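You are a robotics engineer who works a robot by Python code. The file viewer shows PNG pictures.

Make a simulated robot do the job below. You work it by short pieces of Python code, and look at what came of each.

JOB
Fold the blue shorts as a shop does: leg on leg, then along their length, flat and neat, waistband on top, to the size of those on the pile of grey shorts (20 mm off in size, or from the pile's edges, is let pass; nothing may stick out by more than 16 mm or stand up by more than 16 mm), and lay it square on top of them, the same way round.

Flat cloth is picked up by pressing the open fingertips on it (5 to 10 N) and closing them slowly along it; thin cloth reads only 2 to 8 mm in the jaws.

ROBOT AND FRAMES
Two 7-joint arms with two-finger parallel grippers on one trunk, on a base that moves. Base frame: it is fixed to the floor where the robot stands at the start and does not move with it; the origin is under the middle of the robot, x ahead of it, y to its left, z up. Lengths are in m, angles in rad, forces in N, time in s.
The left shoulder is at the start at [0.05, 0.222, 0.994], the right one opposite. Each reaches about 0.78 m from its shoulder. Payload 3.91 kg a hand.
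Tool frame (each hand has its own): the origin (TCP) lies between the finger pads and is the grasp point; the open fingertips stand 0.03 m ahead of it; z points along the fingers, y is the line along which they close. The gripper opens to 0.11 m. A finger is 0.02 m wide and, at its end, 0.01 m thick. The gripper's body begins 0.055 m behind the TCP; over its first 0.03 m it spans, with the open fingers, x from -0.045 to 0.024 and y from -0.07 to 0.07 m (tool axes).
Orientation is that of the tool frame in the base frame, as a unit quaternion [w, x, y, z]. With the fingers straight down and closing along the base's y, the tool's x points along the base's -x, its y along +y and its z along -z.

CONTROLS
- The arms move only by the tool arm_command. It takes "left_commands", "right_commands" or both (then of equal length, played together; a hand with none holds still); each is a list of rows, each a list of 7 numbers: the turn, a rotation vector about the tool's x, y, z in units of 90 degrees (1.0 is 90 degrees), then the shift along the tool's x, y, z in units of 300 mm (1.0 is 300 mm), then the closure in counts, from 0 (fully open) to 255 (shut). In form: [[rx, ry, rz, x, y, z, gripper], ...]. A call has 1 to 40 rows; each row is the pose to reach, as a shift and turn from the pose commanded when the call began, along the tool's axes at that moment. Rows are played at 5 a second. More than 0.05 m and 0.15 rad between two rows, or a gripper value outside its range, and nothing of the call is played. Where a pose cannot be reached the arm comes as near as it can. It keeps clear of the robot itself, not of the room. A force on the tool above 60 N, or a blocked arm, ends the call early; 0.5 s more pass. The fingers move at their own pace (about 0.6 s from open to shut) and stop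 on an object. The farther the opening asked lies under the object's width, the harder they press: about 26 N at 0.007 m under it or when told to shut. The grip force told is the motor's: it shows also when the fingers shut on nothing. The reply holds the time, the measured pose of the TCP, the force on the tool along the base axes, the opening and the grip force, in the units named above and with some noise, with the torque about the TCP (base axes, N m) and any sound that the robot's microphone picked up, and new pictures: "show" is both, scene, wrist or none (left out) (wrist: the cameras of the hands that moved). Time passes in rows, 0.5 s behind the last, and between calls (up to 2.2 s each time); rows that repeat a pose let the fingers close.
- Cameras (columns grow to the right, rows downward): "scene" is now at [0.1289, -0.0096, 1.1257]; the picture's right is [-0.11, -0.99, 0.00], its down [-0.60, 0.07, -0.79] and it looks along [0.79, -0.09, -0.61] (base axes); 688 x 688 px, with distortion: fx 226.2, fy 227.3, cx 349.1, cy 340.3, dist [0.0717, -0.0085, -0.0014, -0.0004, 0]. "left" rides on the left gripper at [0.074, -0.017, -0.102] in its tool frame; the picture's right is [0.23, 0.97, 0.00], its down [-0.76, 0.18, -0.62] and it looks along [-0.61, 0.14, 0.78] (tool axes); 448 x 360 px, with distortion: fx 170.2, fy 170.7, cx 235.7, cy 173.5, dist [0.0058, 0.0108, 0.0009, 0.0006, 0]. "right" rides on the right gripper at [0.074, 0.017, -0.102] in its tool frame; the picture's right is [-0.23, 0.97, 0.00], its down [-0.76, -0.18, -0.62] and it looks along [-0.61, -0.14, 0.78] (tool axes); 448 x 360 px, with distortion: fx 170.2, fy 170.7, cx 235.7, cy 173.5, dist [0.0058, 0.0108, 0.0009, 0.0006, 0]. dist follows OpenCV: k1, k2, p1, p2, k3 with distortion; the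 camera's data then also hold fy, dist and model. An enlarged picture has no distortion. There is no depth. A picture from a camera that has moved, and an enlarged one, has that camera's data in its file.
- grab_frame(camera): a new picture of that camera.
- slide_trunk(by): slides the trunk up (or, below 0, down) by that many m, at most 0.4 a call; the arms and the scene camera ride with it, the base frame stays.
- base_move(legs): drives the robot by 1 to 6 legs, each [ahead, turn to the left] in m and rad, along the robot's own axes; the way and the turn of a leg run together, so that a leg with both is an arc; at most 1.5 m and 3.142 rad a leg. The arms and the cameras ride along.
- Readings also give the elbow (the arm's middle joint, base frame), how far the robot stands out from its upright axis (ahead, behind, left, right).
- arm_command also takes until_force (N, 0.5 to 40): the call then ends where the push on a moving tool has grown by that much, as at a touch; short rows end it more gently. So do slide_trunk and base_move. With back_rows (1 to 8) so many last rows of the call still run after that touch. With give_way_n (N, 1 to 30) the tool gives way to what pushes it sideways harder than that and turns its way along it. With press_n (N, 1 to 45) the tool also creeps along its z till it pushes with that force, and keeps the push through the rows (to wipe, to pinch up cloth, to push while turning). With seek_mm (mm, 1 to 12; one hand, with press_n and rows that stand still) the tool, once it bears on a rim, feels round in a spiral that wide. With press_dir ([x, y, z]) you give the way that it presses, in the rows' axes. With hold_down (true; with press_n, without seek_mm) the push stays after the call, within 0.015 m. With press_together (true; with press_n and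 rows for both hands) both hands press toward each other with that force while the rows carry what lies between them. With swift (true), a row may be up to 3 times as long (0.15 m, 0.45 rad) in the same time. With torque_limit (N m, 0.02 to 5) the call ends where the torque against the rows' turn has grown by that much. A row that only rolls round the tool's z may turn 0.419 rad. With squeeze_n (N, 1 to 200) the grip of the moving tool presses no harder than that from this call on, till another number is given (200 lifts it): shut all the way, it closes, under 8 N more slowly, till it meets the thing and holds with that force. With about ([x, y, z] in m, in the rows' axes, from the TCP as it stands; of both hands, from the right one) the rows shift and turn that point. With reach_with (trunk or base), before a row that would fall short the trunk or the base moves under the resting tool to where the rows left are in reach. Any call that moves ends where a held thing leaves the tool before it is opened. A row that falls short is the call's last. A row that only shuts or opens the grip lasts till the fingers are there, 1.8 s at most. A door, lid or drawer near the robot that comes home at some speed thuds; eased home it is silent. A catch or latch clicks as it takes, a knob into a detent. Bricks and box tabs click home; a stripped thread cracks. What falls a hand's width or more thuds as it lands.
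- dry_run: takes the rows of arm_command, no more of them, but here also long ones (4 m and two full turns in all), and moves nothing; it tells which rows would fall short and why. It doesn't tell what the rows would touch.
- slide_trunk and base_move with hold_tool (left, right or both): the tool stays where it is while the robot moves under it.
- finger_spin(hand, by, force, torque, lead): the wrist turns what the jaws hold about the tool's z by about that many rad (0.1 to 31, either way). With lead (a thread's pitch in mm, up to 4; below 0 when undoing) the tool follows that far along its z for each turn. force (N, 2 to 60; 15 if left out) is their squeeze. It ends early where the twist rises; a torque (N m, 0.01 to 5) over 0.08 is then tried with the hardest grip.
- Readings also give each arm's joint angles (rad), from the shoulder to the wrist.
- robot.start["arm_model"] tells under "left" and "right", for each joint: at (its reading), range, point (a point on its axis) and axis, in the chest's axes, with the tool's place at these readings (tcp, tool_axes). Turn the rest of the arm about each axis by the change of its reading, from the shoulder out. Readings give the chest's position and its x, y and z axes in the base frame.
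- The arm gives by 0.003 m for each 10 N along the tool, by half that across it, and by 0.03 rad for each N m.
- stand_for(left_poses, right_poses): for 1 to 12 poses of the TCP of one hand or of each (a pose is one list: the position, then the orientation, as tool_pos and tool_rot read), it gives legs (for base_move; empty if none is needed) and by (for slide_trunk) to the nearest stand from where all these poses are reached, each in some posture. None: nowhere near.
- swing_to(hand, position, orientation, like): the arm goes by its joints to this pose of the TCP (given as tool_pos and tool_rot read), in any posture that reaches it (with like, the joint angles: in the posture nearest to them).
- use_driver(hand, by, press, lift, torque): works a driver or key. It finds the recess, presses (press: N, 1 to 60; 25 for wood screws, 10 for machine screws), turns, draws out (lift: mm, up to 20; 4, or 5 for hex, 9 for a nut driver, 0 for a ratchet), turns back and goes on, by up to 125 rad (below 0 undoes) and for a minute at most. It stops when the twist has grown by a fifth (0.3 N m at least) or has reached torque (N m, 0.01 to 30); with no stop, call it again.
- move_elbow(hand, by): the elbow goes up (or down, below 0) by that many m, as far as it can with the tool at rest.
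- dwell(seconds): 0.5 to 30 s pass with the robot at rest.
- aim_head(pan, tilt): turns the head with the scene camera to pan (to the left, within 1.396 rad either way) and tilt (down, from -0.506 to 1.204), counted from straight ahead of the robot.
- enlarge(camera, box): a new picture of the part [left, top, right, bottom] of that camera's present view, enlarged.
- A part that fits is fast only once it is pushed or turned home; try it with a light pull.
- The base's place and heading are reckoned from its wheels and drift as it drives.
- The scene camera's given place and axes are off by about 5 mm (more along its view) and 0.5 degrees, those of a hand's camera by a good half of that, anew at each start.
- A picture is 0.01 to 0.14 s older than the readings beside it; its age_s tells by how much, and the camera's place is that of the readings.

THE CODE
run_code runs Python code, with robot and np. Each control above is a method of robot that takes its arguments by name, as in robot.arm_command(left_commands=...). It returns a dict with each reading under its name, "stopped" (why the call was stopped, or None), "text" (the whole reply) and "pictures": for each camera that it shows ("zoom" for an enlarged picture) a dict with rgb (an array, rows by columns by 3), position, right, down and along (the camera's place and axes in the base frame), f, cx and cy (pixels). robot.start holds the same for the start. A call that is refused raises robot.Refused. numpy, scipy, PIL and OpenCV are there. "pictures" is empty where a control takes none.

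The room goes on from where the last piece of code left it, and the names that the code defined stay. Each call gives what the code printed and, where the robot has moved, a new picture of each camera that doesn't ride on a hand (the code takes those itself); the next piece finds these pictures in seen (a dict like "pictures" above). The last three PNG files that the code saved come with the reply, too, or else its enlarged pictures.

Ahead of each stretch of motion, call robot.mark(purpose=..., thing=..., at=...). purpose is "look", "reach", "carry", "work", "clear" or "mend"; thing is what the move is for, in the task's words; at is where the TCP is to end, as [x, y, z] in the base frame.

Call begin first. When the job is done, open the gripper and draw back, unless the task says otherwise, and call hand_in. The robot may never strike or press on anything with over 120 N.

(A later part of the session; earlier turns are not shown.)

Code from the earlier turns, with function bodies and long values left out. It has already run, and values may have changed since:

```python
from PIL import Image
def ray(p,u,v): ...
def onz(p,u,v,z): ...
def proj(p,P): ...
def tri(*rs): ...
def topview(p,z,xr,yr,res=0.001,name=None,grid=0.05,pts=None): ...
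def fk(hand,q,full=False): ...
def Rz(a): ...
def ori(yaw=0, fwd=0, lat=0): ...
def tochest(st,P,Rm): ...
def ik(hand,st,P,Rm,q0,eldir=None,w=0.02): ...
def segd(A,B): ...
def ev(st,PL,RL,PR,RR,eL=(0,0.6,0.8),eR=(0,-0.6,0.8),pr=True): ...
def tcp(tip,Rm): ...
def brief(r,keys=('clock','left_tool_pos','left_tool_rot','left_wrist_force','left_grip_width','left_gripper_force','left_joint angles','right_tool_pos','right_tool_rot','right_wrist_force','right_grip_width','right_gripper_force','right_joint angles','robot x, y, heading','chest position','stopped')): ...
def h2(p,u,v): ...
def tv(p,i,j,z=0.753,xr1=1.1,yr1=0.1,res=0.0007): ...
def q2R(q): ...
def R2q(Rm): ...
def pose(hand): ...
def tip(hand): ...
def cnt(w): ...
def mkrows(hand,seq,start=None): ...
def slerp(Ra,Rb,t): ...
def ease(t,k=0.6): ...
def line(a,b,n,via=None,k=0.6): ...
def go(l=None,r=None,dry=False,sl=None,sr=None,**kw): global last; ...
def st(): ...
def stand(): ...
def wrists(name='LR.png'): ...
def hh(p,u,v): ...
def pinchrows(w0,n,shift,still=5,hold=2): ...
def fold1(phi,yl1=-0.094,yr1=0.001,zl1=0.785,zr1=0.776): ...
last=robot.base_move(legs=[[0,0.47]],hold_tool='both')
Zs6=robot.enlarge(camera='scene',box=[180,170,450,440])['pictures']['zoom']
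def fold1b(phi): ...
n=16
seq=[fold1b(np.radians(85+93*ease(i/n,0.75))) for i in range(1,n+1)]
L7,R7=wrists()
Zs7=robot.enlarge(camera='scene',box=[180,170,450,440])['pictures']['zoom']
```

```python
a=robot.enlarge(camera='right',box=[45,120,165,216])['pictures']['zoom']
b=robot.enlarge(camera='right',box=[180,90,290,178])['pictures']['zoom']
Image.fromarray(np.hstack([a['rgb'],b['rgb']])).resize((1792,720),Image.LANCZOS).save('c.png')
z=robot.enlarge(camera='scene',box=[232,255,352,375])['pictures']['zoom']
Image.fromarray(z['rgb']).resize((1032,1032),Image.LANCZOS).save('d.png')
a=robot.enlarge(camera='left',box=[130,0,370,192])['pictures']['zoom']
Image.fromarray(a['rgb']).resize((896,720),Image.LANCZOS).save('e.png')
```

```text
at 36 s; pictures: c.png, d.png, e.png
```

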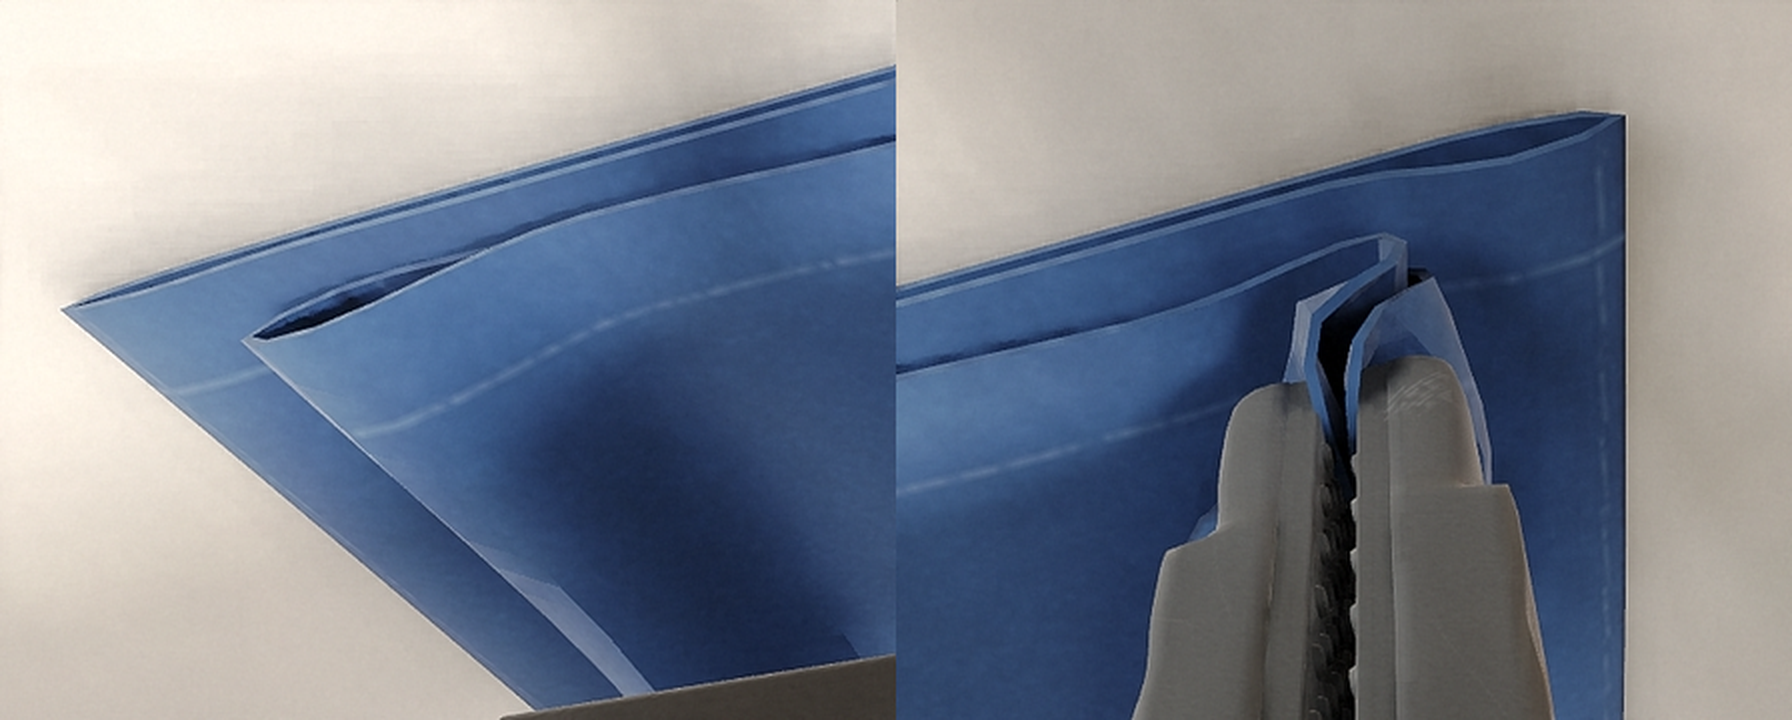

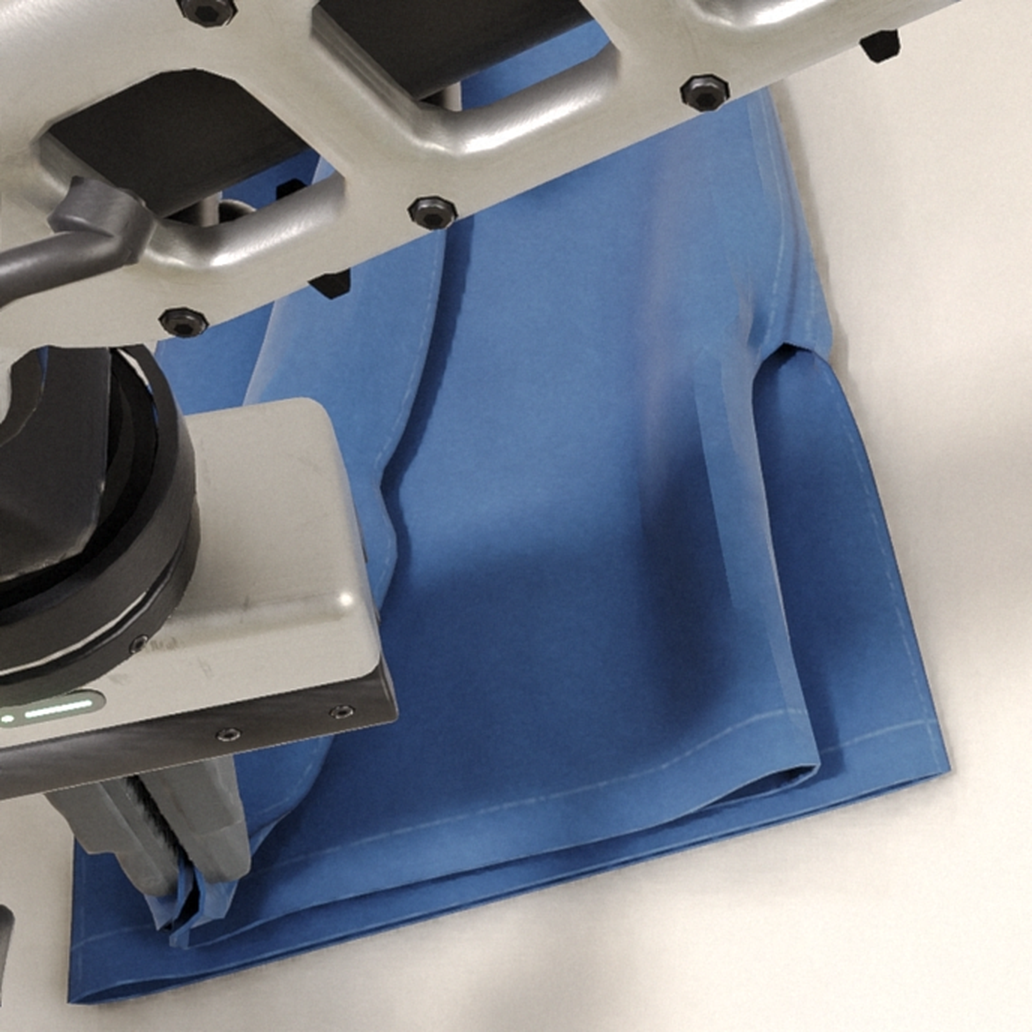

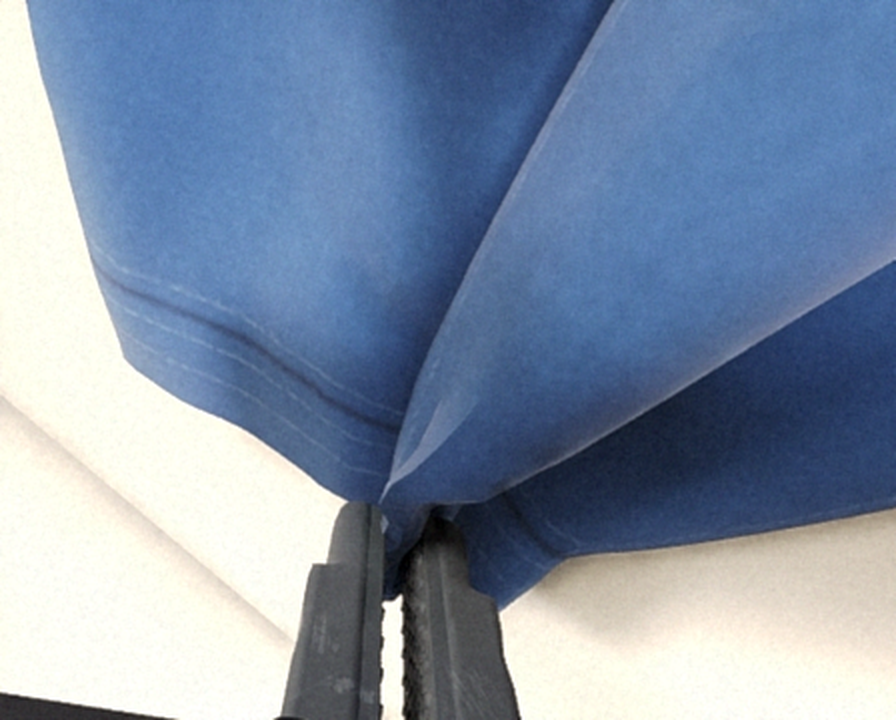

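```python
for z in (0.765,0.772,0.78):
    print(z,'waist fold corner',onz(L7,327/2,195/2,z),'band seam at fold',onz(L7,316/2,158/2,z),'fold further',onz(L7,272/2,2/2,z),'lower outer seam',onz(L7,556/2,297/2,z))
zz=z=robot.enlarge(camera='scene',box=[232,255,352,375])['pictures']['zoom']
k=688/1032
print('low inner hem',tri(ray(zz,949*k,770*k),hh(R7,1002-896,321)))
print('top inner hem',tri(ray(zz,819*k,765*k),hh(R7,1053-896,331)))
print('low outer hem',tri(ray(zz,68*k,1002*k),hh(R7,1435-896,209)))
print('crotch fold',onz(zz,831*k,345*k,0.765),'seam',onz(zz,780*k,345*k,0.775),'fold up',onz(zz,768*k,92*k,0.768))
a1=topview(L7,0.770,(0.84,1.04),(-0.25,0.03),res=0.0003,grid=0.02,name='c.png')
```

```text
0.765 waist fold corner [ 1.0175 -0.2189  0.765 ] band seam at fold [ 0.9913 -0.2209  0.765 ] fold further [ 0.9238 -0.2235  0.765 ] lower outer seam [ 0.955  -0.0636  0.765 ]
0.772 waist fold corner [ 1.0045 -0.2082  0.772 ] band seam at fold [ 0.9802 -0.21    0.772 ] fold further [ 0.9174 -0.2125  0.772 ] lower outer seam [ 0.9464 -0.0637  0.772 ]
0.78 waist fold corner [ 0.9897 -0.1959  0.78  ] band seam at fold [ 0.9674 -0.1976  0.78  ] fold further [ 0.9101 -0.1999  0.78  ] lower outer seam [ 0.9365 -0.0639  0.78  ]
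low inner hem (array([ 0.6206, -0.1776,  0.7557]), [0.0002, 0.0002])
top inner hem (array([ 0.6239, -0.1457,  0.7701]), [0.0008, 0.0008])
low outer hem (array([0.6252, 0.0381, 0.7536]), [0.0001, 0.0001])
crotch fold [ 0.7611 -0.1865  0.765 ] seam [ 0.7561 -0.1711  0.775 ] fold up [ 0.8682 -0.1959  0.768 ]
at 36 s; pictures: c.png
```

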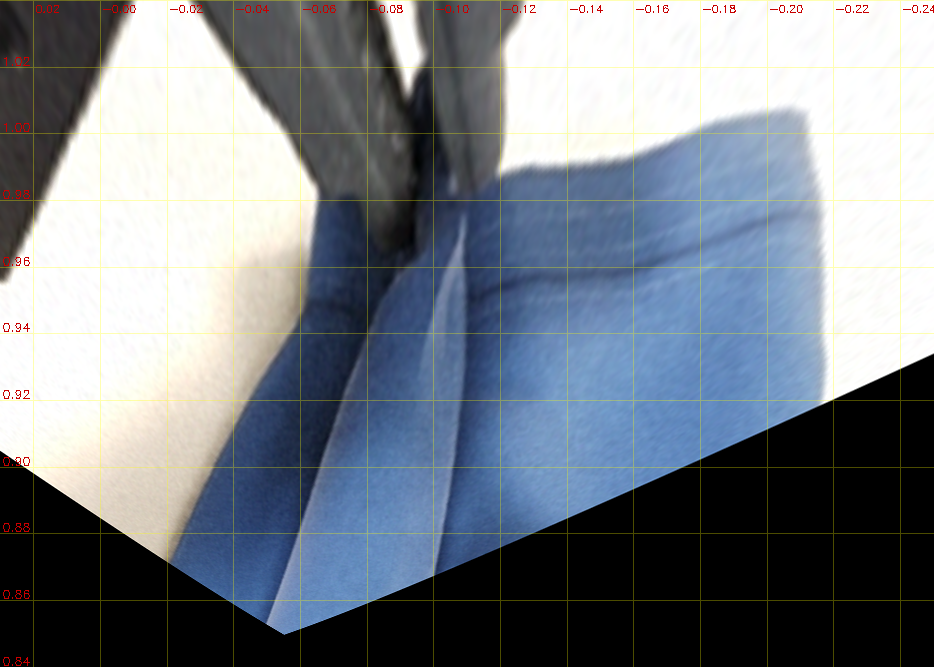

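```python
from scipy.interpolate import PchipInterpolator as PC
U=[0,0.25,0.5,0.75,1]
fl=PC(U,np.array([[-0.215,0.860],[-0.185,0.853],[-0.152,0.830],[-0.127,0.806],[-0.112,0.790]]))
fr=PC(U,np.array([[-0.215,0.958],[-0.16,0.935],[-0.10,0.880],[-0.056,0.822],[-0.026,0.783]]))
def relay(u):
    a=fl(u);b=fr(u)
    Rl=ori(0,29,-28-14*u);Rr=ori(0,8+4*u,-6)
    return (tcp([0.960,a[0],a[1]],Rl),Rl,0.0),(tcp([0.639,b[0],b[1]],Rr),Rr,0.0)
cl=(*pose('left'),0.0);cr=(*pose('right'),0.0)
n=12
up=[]
for i in range(1,n+1):
    t=ease(i/n,0.6);a,b=relay(1-t);a1,b1=relay(1.0);g=(1-t)**2
    up.append(((a[0]+g*(cl[0]-a1[0]),slerp(cl[1],relay(0)[0][1],t),0.0),(b[0]+g*(cr[0]-b1[0]),slerp(cr[1],relay(0)[1][1],t),0.0)))
n=15
down=[relay(ease(i/n,0.8)) for i in range(1,n+1)]
seq=up+[up[-1]]+down
o=go(l=[s[0] for s in seq],r=[s[1] for s in seq],dry=True)
```

```text
every row is in reach
at 36 s; pictures: scene
```

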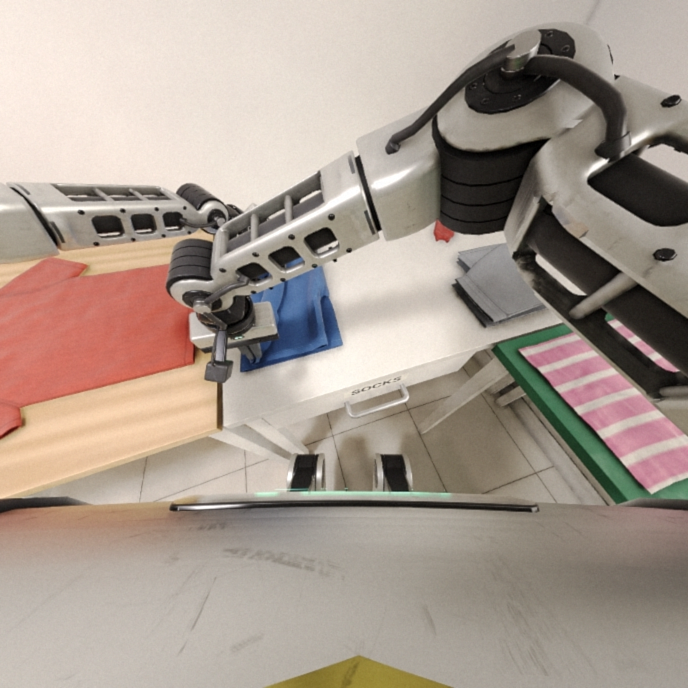

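```python
robot.mark(purpose='mend',thing='blue shorts, lay leg on leg again',at=list(map(float,seq[-1][1][0])))
go(l=[s[0] for s in seq],r=[s[1] for s in seq])
st()
L8,R8=wrists()
zz=robot.enlarge(camera='scene',box=[232,255,352,375])['pictures']['zoom']
Image.fromarray(zz['rgb']).resize((1032,1032),Image.LANCZOS).save('d.png')
Zs7=robot.enlarge(camera='scene',box=[180,170,450,440])['pictures']['zoom']
_=topview(Zs7,0.765,(0.55,1.05),(-0.3,0.1),res=0.0005,name='top1.png',grid=0.02)
```

```text
left tip [ 0.9604 -0.1123  0.79  ] F [-2.8, -1.3, -0.9] w 0.0067 gf 9.6 q [1.396, 0.677, -1.772, 1.199, -1.536, 0.372, -2.133] el [0.661, 0.209, 1.029]
right tip [ 0.6389 -0.0259  0.7827] F [-1.1, -0.3, -1.8] w 0.0026 gf 26.5 q [1.698, -0.367, -1.936, 1.438, -1.616, 1.258, -1.642] el [0.536, -0.267, 1.102]
t 42.1 base [0.2623, -0.0774, -0.314] chest [0.2631, -0.0748, 1.075] stopped None
at 42 s; pictures: scene, LR.png, d.png, top1.png
```

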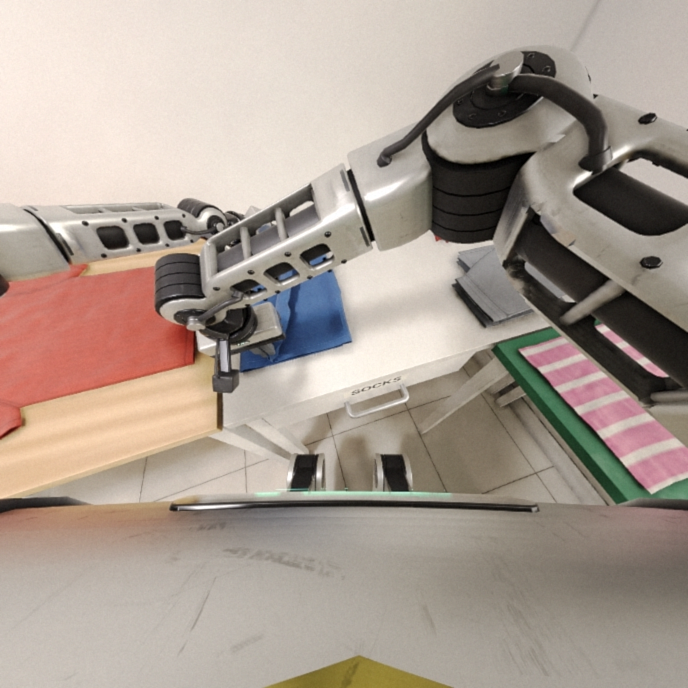

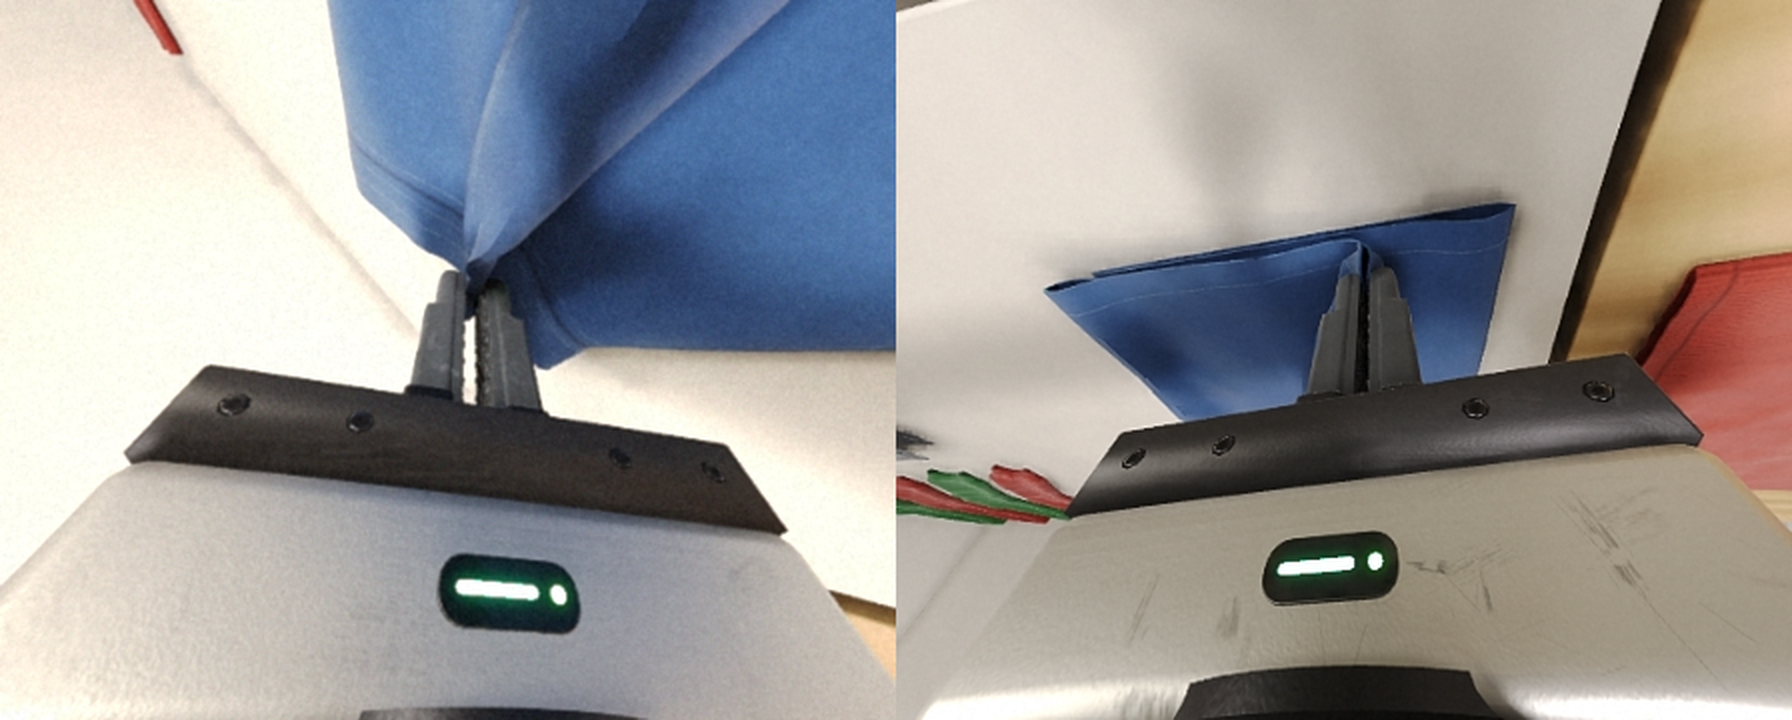

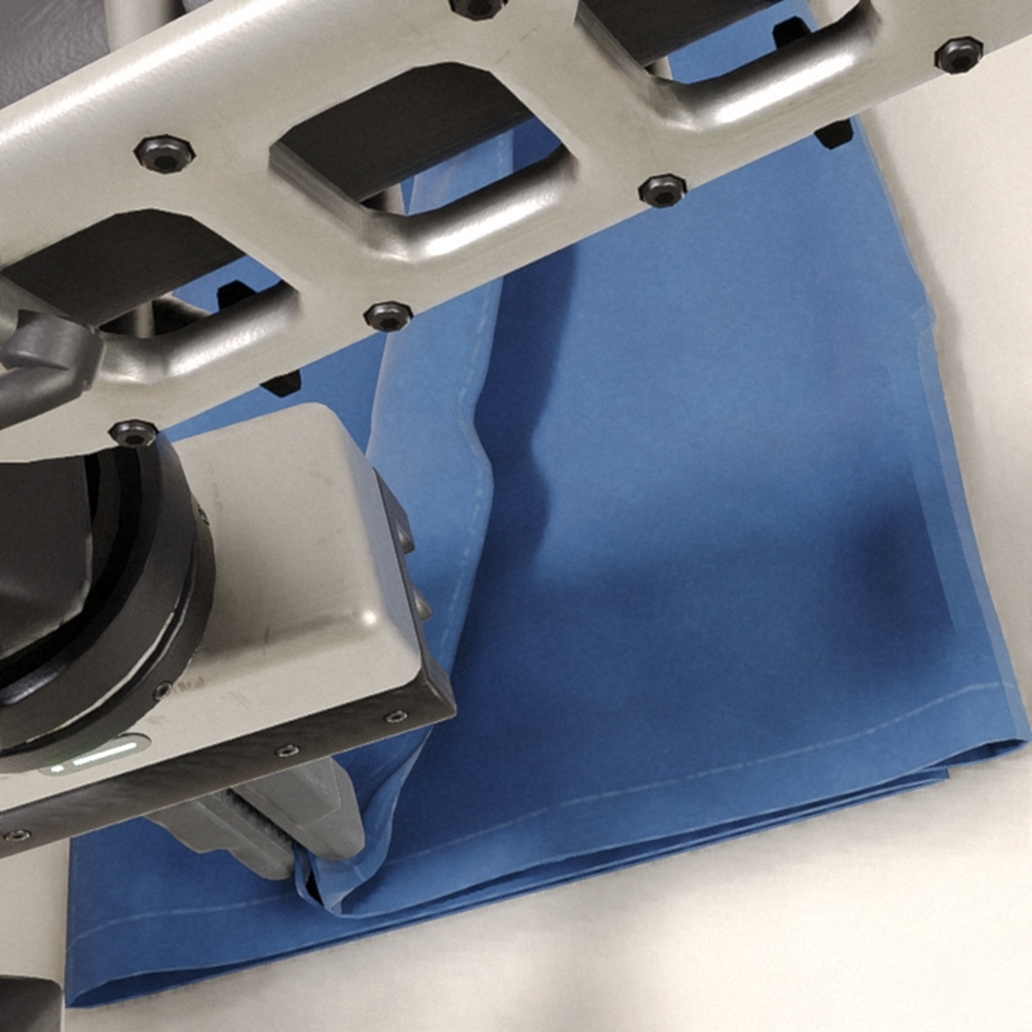

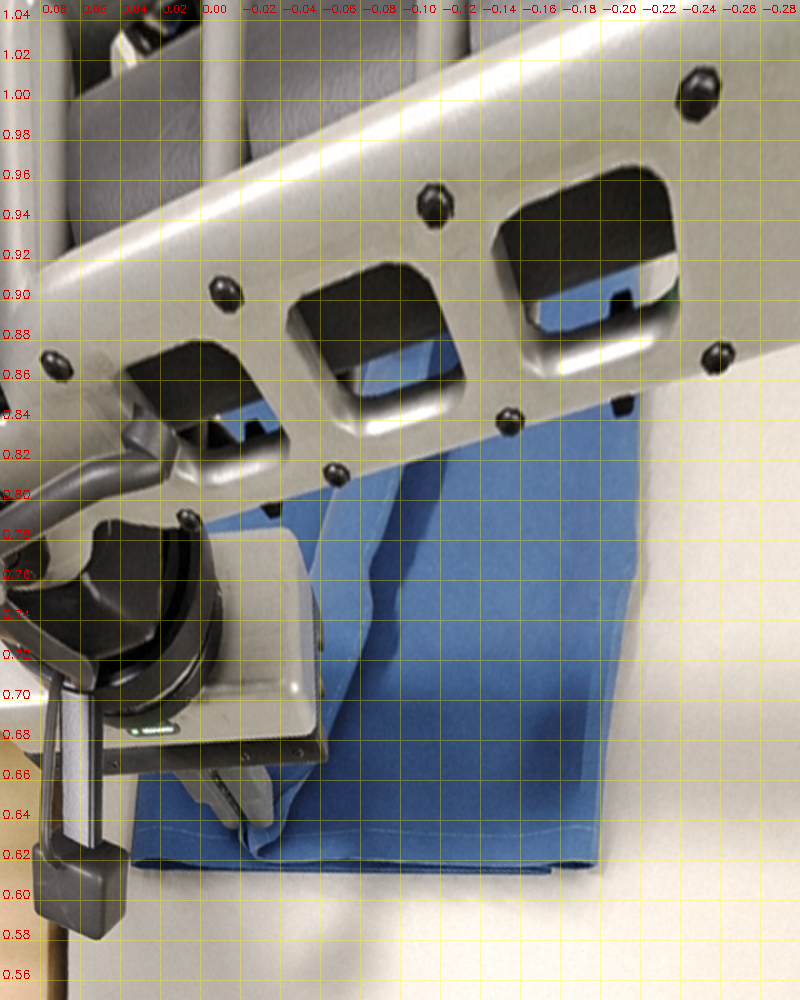

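```python
for z in (0.772,0.78,0.79):
    print(z,'waist fold corner',onz(L8,359/2,189/2,z),'band seam at fold',onz(L8,350/2,145/2,z),'fold further',onz(L8,328/2,2/2,z),'lower outer seam',onz(L8,584/2,347/2,z-0.01))
print('fold from scene',onz(zz,812*k,3*k,0.772),onz(zz,862*k,125*k,0.770),onz(zz,933*k,318*k,0.767))
print('top inner hem',tri(ray(zz,1029*k,740*k),hh(R8,1043-896,290)))
print('low inner hem',tri(ray(zz,949*k,777*k),hh(R8,1091-896,277)))
a=robot.enlarge(camera='left',box=[130,0,370,192])['pictures']['zoom']
Image.fromarray(a['rgb']).resize((896,720),Image.LANCZOS).save('e.png')
```

```text
0.772 waist fold corner [ 1.0085 -0.2279  0.772 ] band seam at fold [ 0.9798 -0.2313  0.772 ] fold further [ 0.9183 -0.2316  0.772 ] lower outer seam [ 0.9647 -0.0613  0.762 ]
0.78 waist fold corner [ 0.9925 -0.2137  0.78  ] band seam at fold [ 0.9664 -0.2167  0.78  ] fold further [ 0.9104 -0.217   0.78  ] lower outer seam [ 0.9539 -0.062   0.77  ]
0.79 waist fold corner [ 0.9725 -0.1959  0.79  ] band seam at fold [ 0.9497 -0.1985  0.79  ] fold further [ 0.9006 -0.1988  0.79  ] lower outer seam [ 0.9404 -0.0629  0.78  ]
fold from scene [ 0.9008 -0.2193  0.772 ] [ 0.8422 -0.2191  0.77  ] [ 0.7604 -0.2167  0.767 ]
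top inner hem (array([ 0.6174, -0.1974,  0.7666]), [0.0011, 0.0011])
low inner hem (array([ 0.6199, -0.177 ,  0.7566]), [0.0017, 0.0017])
at 42 s; pictures: e.png
```

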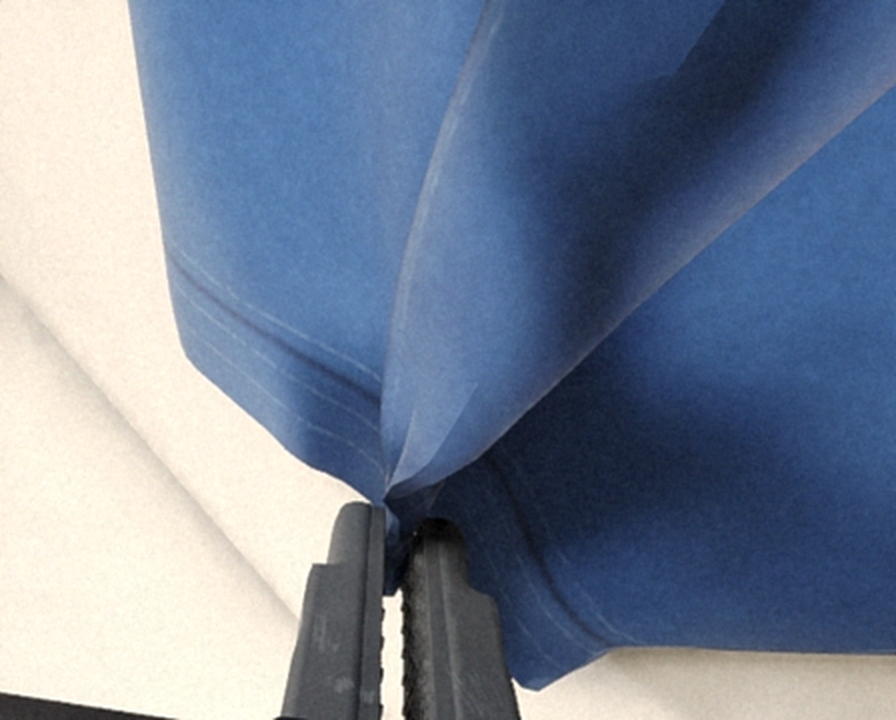

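```python
Rl=ori(0,29,-46);Rr=ori(0,15,-4)
el=(tcp([0.959,-0.091,0.788],Rl),Rl,0.0);er=(tcp([0.641,-0.007,0.779],Rr),Rr,0.0)
sl=line((*pose('left'),0.0),el,5);sr=line((*pose('right'),0.0),er,5)
o=go(l=sl,r=sr,dry=True)
if 'every row' in o['text']:
    robot.mark(purpose='work',thing='blue shorts, fold leg on leg',at=list(map(float,er[0])))
    go(l=sl,r=sr);st()
    L9,R9=wrists()
    Zs7=robot.enlarge(camera='scene',box=[180,170,450,440])['pictures']['zoom']
    _=topview(Zs7,0.765,(0.55,1.05),(-0.3,0.1),res=0.0005,name='top1.png',grid=0.02)
```

```text
every row is in reach
left tip [ 0.9585 -0.0905  0.7876] F [-0.4, 0.5, -0.3] w 0.0067 gf 9.5 q [1.319, 0.754, -1.684, 1.227, -1.407, 0.335, -2.299] el [0.65, 0.231, 1.016]
right tip [ 0.6412 -0.0069  0.7789] F [0.5, 1.7, -1.1] w 0.0026 gf 26.2 q [1.641, -0.396, -1.911, 1.421, -1.726, 1.276, -1.597] el [0.536, -0.259, 1.088]
t 43.5 base [0.2623, -0.0774, -0.314] chest [0.263, -0.0747, 1.0755] stopped None
at 44 s; pictures: scene, LR.png, top1.png
```

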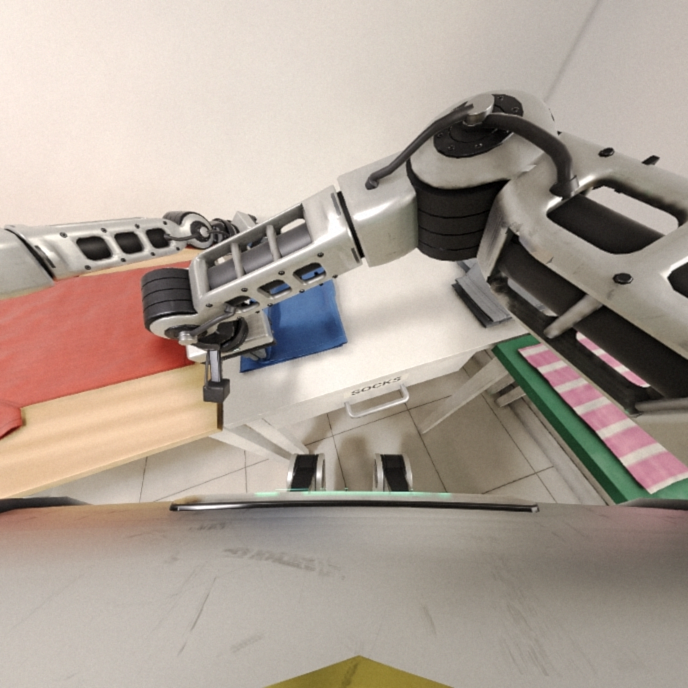

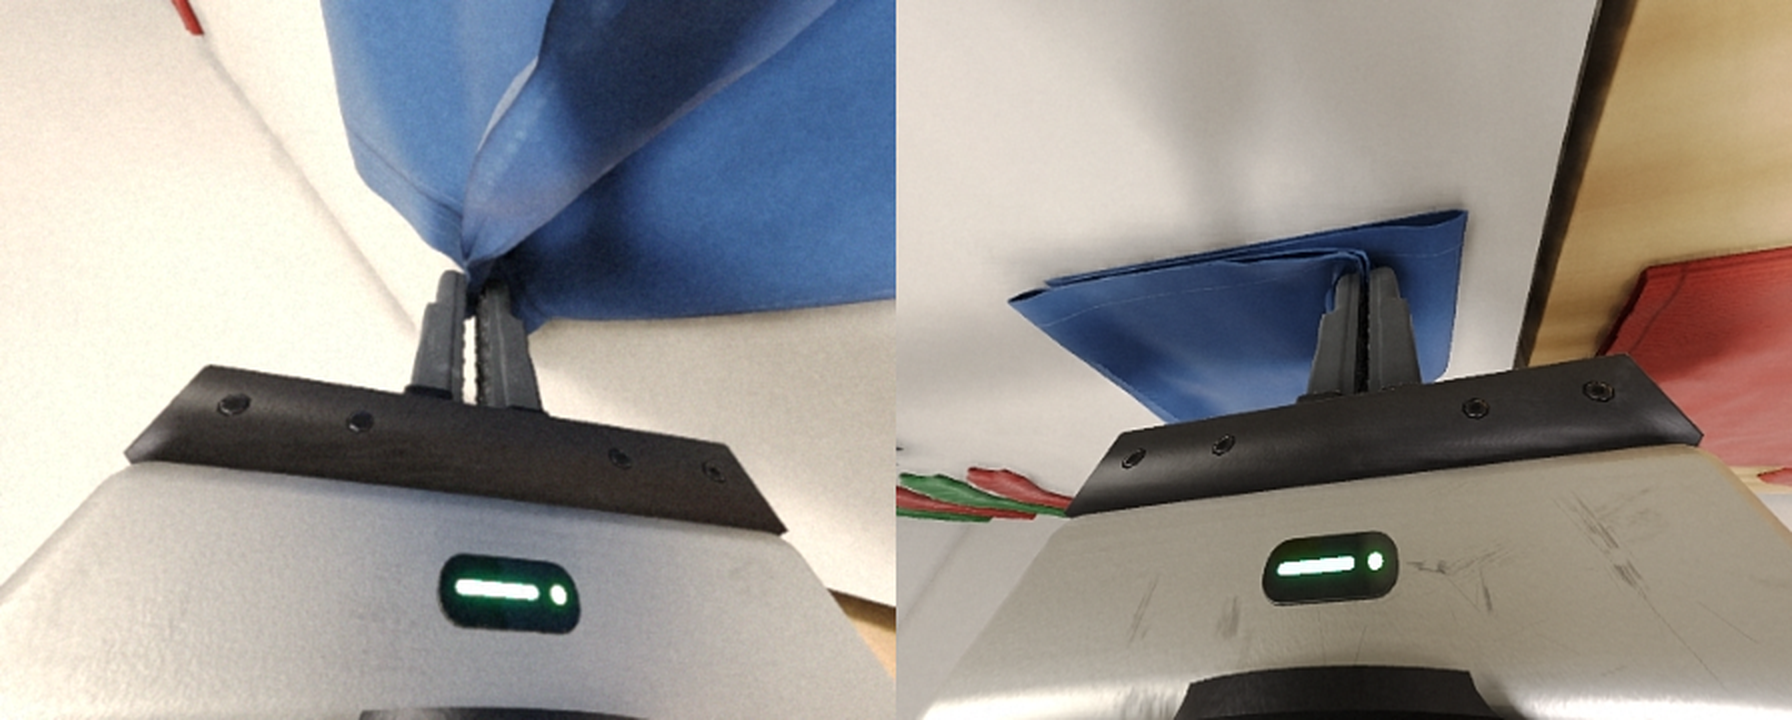

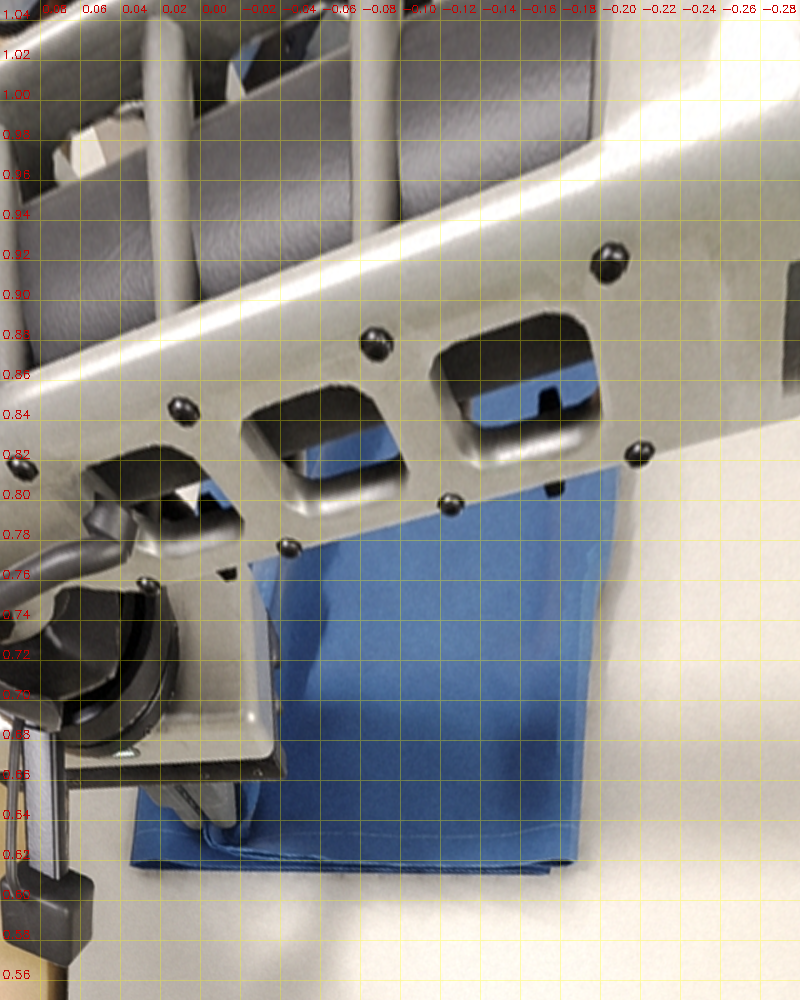

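```python
Rr=ori(0,15,-1.5)
el=(tcp([0.958,-0.086,0.787],Rl),Rl,0.0);er=(tcp([0.640,0.002,0.776],Rr),Rr,0.0)
sl=line((*pose('left'),0.0),el,3);sr=line((*pose('right'),0.0),er,3)
o=go(l=sl,r=sr,dry=True)
assert 'every row' in o['text']
robot.mark(purpose='work',thing='blue shorts, fold leg on leg',at=list(map(float,er[0])))
go(l=sl,r=sr)
l1=(el[0]+[0,0.004,0.005],Rl,0.028);r1=(er[0]+[0,0,0.002],Rr,0.05)
Rl2=ori(0,29,-30);Rr2=ori(0,12,4)
l2=(tcp([0.94,-0.02,0.85],Rl2),Rl2,0.045);r2=(tcp([0.63,0.005,0.84],Rr2),Rr2,0.06)
sl=line((el[0],Rl,0.008),l1,3)+line(l1,l2,6,via=l1[0]+[-0.005,0.045,0.02]);sr=line((er[0],Rr,0.008),r1,3)+line(r1,r2,6)
o=go(l=sl,r=sr,dry=True)
robot.mark(purpose='clear',thing='blue shorts',at=list(map(float,r2[0])))
go(l=sl,r=sr);st()
L10,R10=wrists()
```

```text
every row is in reach
every row is in reach
left tip [ 0.9395 -0.0185  0.8496] F [0.6, 0.0, -1.1] w 0.0458 gf 0.1 q [1.59, 0.939, -1.798, 1.491, -1.689, 0.653, -2.054] el [0.633, 0.279, 1.075]
right tip [0.6306 0.0047 0.8396] F [0.0, 2.6, -2.4] w 0.06 gf 0.1 q [1.709, -0.284, -1.747, 1.531, -1.639, 1.274, -1.609] el [0.537, -0.291, 1.111]
t 47.2 base [0.2623, -0.0774, -0.314] chest [0.263, -0.0747, 1.0755] stopped None
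at 47 s; pictures: scene, LR.png
```

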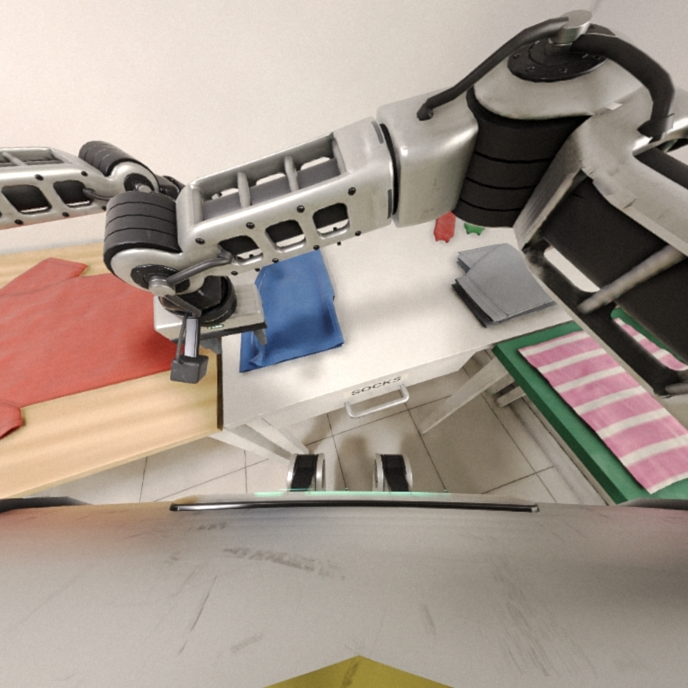

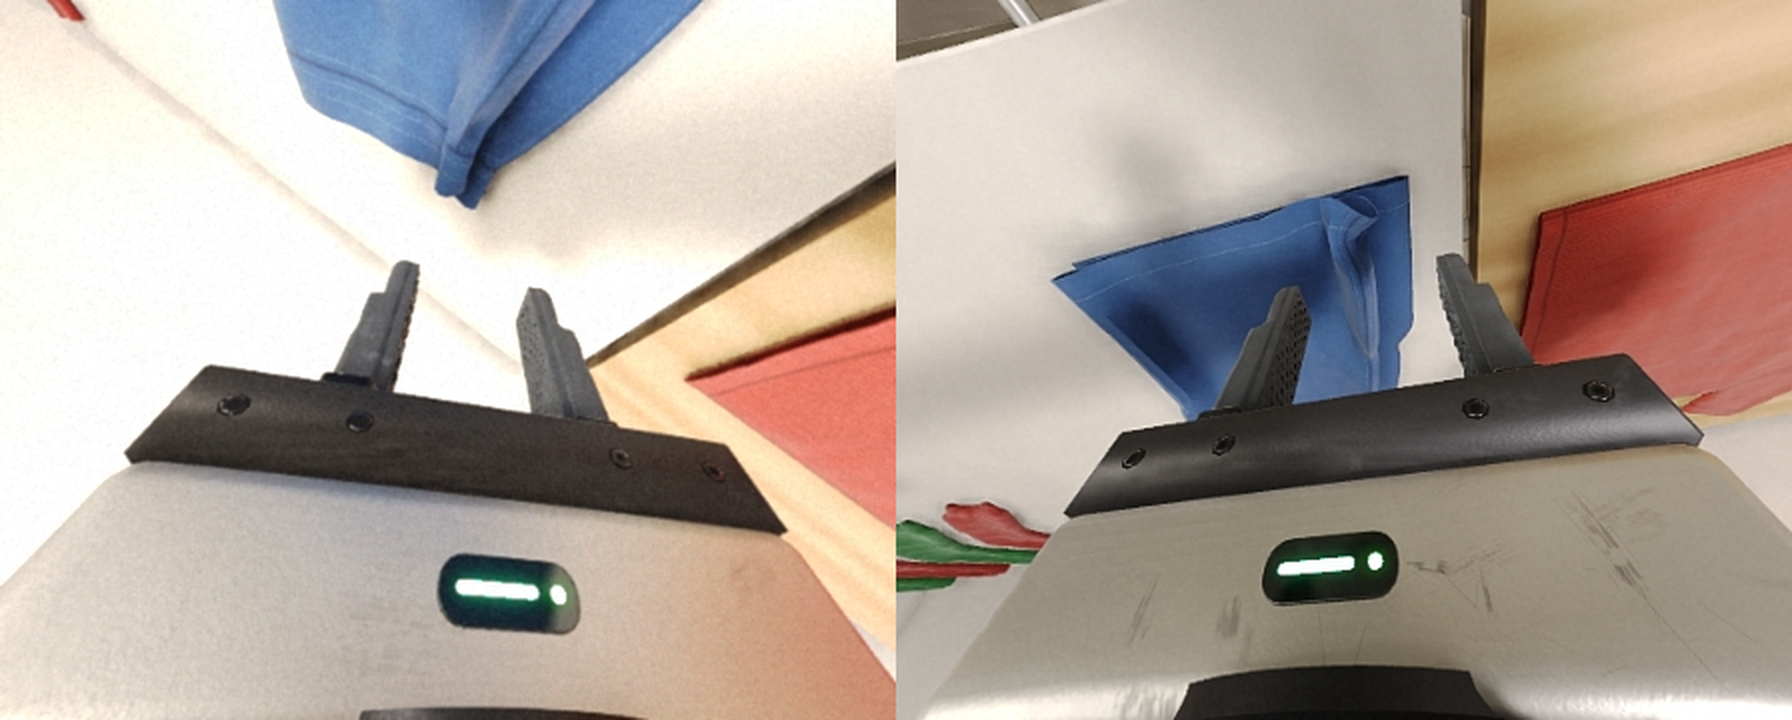

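```python
a=robot.enlarge(camera='left',box=[130,0,330,130])['pictures']['zoom']
b=robot.enlarge(camera='right',box=[170,75,300,195])['pictures']['zoom']
Image.fromarray(np.hstack([a['rgb'],b['rgb']])).resize((1792,720),Image.LANCZOS).save('c.png')
zz=robot.enlarge(camera='scene',box=[228,245,358,375])['pictures']['zoom']
Image.fromarray(zz['rgb']).resize((1032,1032),Image.LANCZOS).save('d.png')
La10,Rb10=a,b
```

```text
at 47 s; pictures: c.png, d.png
```

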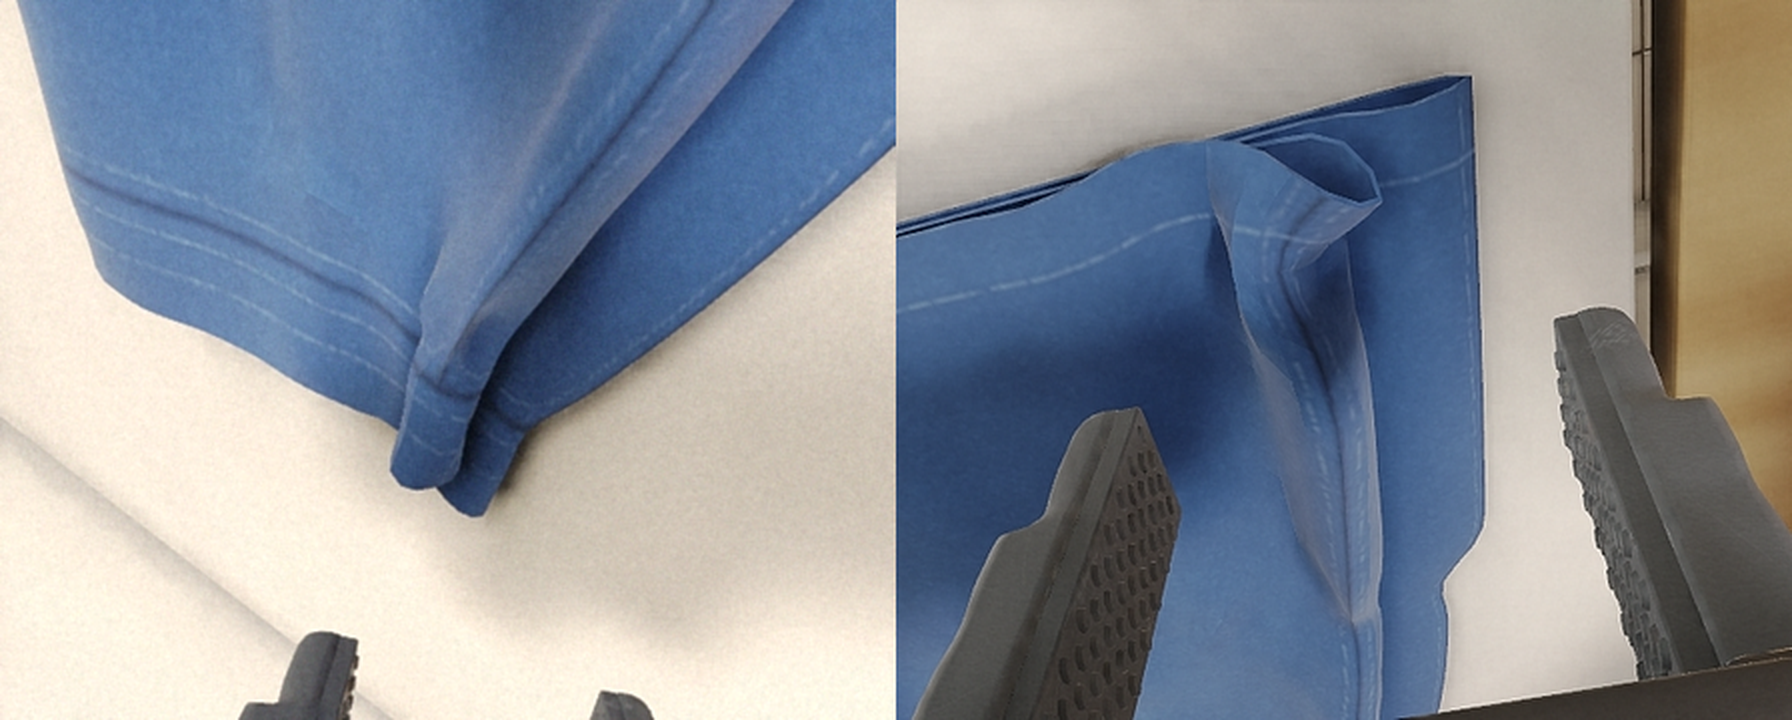

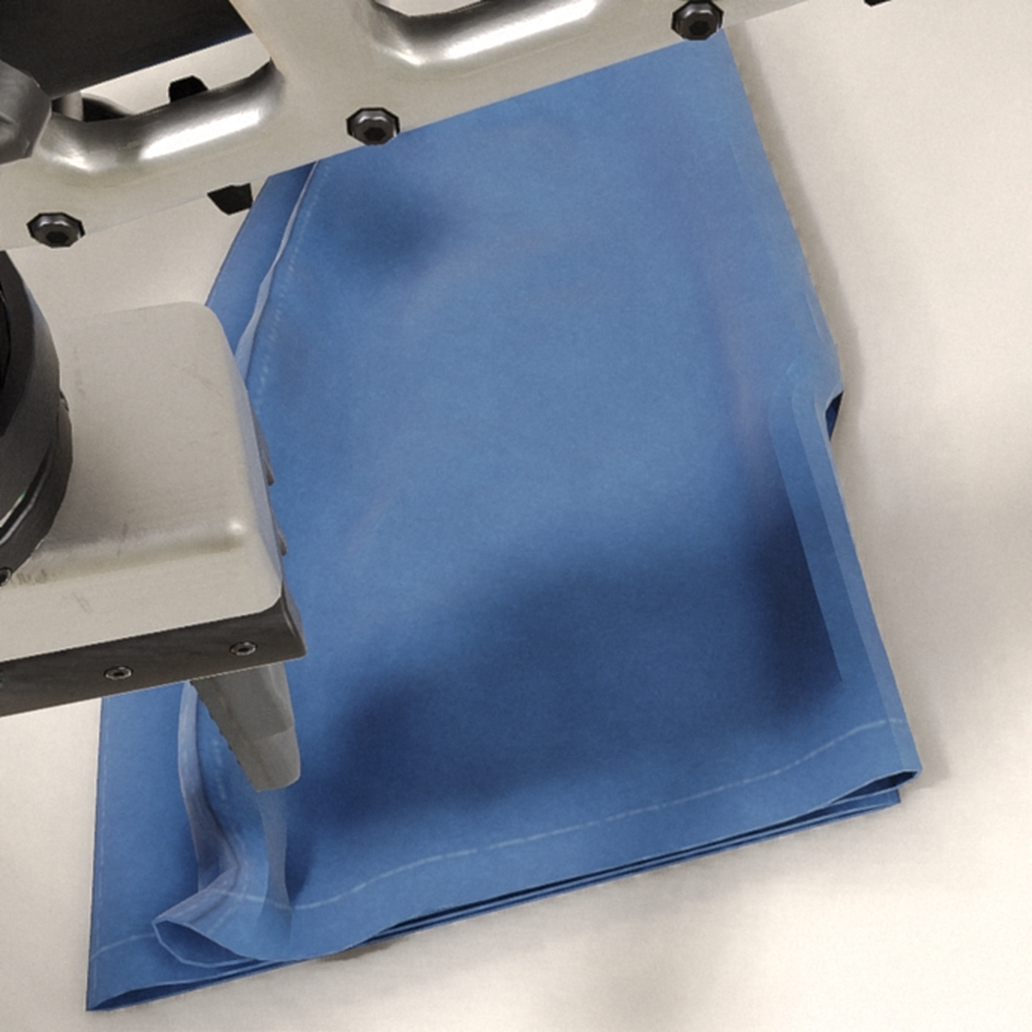

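```python
print('hem tip',tri(h2(Rb10,1381-896,205),ray(zz,155*k,922*k)))
print('hem stitch at seam',tri(h2(Rb10,1281-896,232),ray(zz,235*k,897*k)))
print('hem stitch valley',tri(h2(Rb10,1212-896,216),ray(zz,290*k,910*k)))
print('low corner',tri(h2(Rb10,1472-896,75),ray(zz,87*k,1009*k)))
print('top inner',tri(hh(R10,1052-896,280),ray(zz,921*k,771*k)),'low inner',tri(hh(R10,1072-896,264),ray(zz,901*k,803*k)))
a1=topview(R10,0.765,(0.58,0.86),(-0.22,0.08),res=0.0004,grid=0.02)
a2=topview(L10,0.775,(0.80,1.08),(-0.25,0.05),res=0.0004,grid=0.02)
Image.fromarray(np.hstack([a1[:700],a2[:700]])).save('c.png')
for z in (0.78,0.79,0.80): print(z,'waist top ridge seam',onz(La10,458/2,393/2,z),'lower seam',onz(La10,522/2,424/2,z-0.015),'valley',onz(La10,415/2,335/2,z-0.01))
```

```text
hem tip (array([0.6378, 0.0175, 0.7658]), [0.0009, 0.0009])
hem stitch at seam (array([ 0.6369, -0.0031,  0.7678]), [0.0004, 0.0004])
hem stitch valley (array([ 0.631 , -0.0154,  0.7649]), [0.0008, 0.0008])
low corner (array([0.6252, 0.0402, 0.7526]), [0.0001, 0.0001])
top inner (array([ 0.6193, -0.1812,  0.7672]), [0.0008, 0.0008]) low inner (array([ 0.6197, -0.1753,  0.7531]), [0.0007, 0.0007])
0.78 waist top ridge seam [ 0.9436 -0.0735  0.78  ] lower seam [ 0.9532 -0.0614  0.765 ] valley [ 0.946  -0.0945  0.77  ]
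0.79 waist top ridge seam [ 0.9345 -0.068   0.79  ] lower seam [ 0.9443 -0.0571  0.775 ] valley [ 0.9373 -0.088   0.78  ]
0.8 waist top ridge seam [ 0.9254 -0.0625  0.8   ] lower seam [ 0.9354 -0.0529  0.785 ] valley [ 0.9286 -0.0815  0.79  ]
at 47 s; pictures: c.png
```

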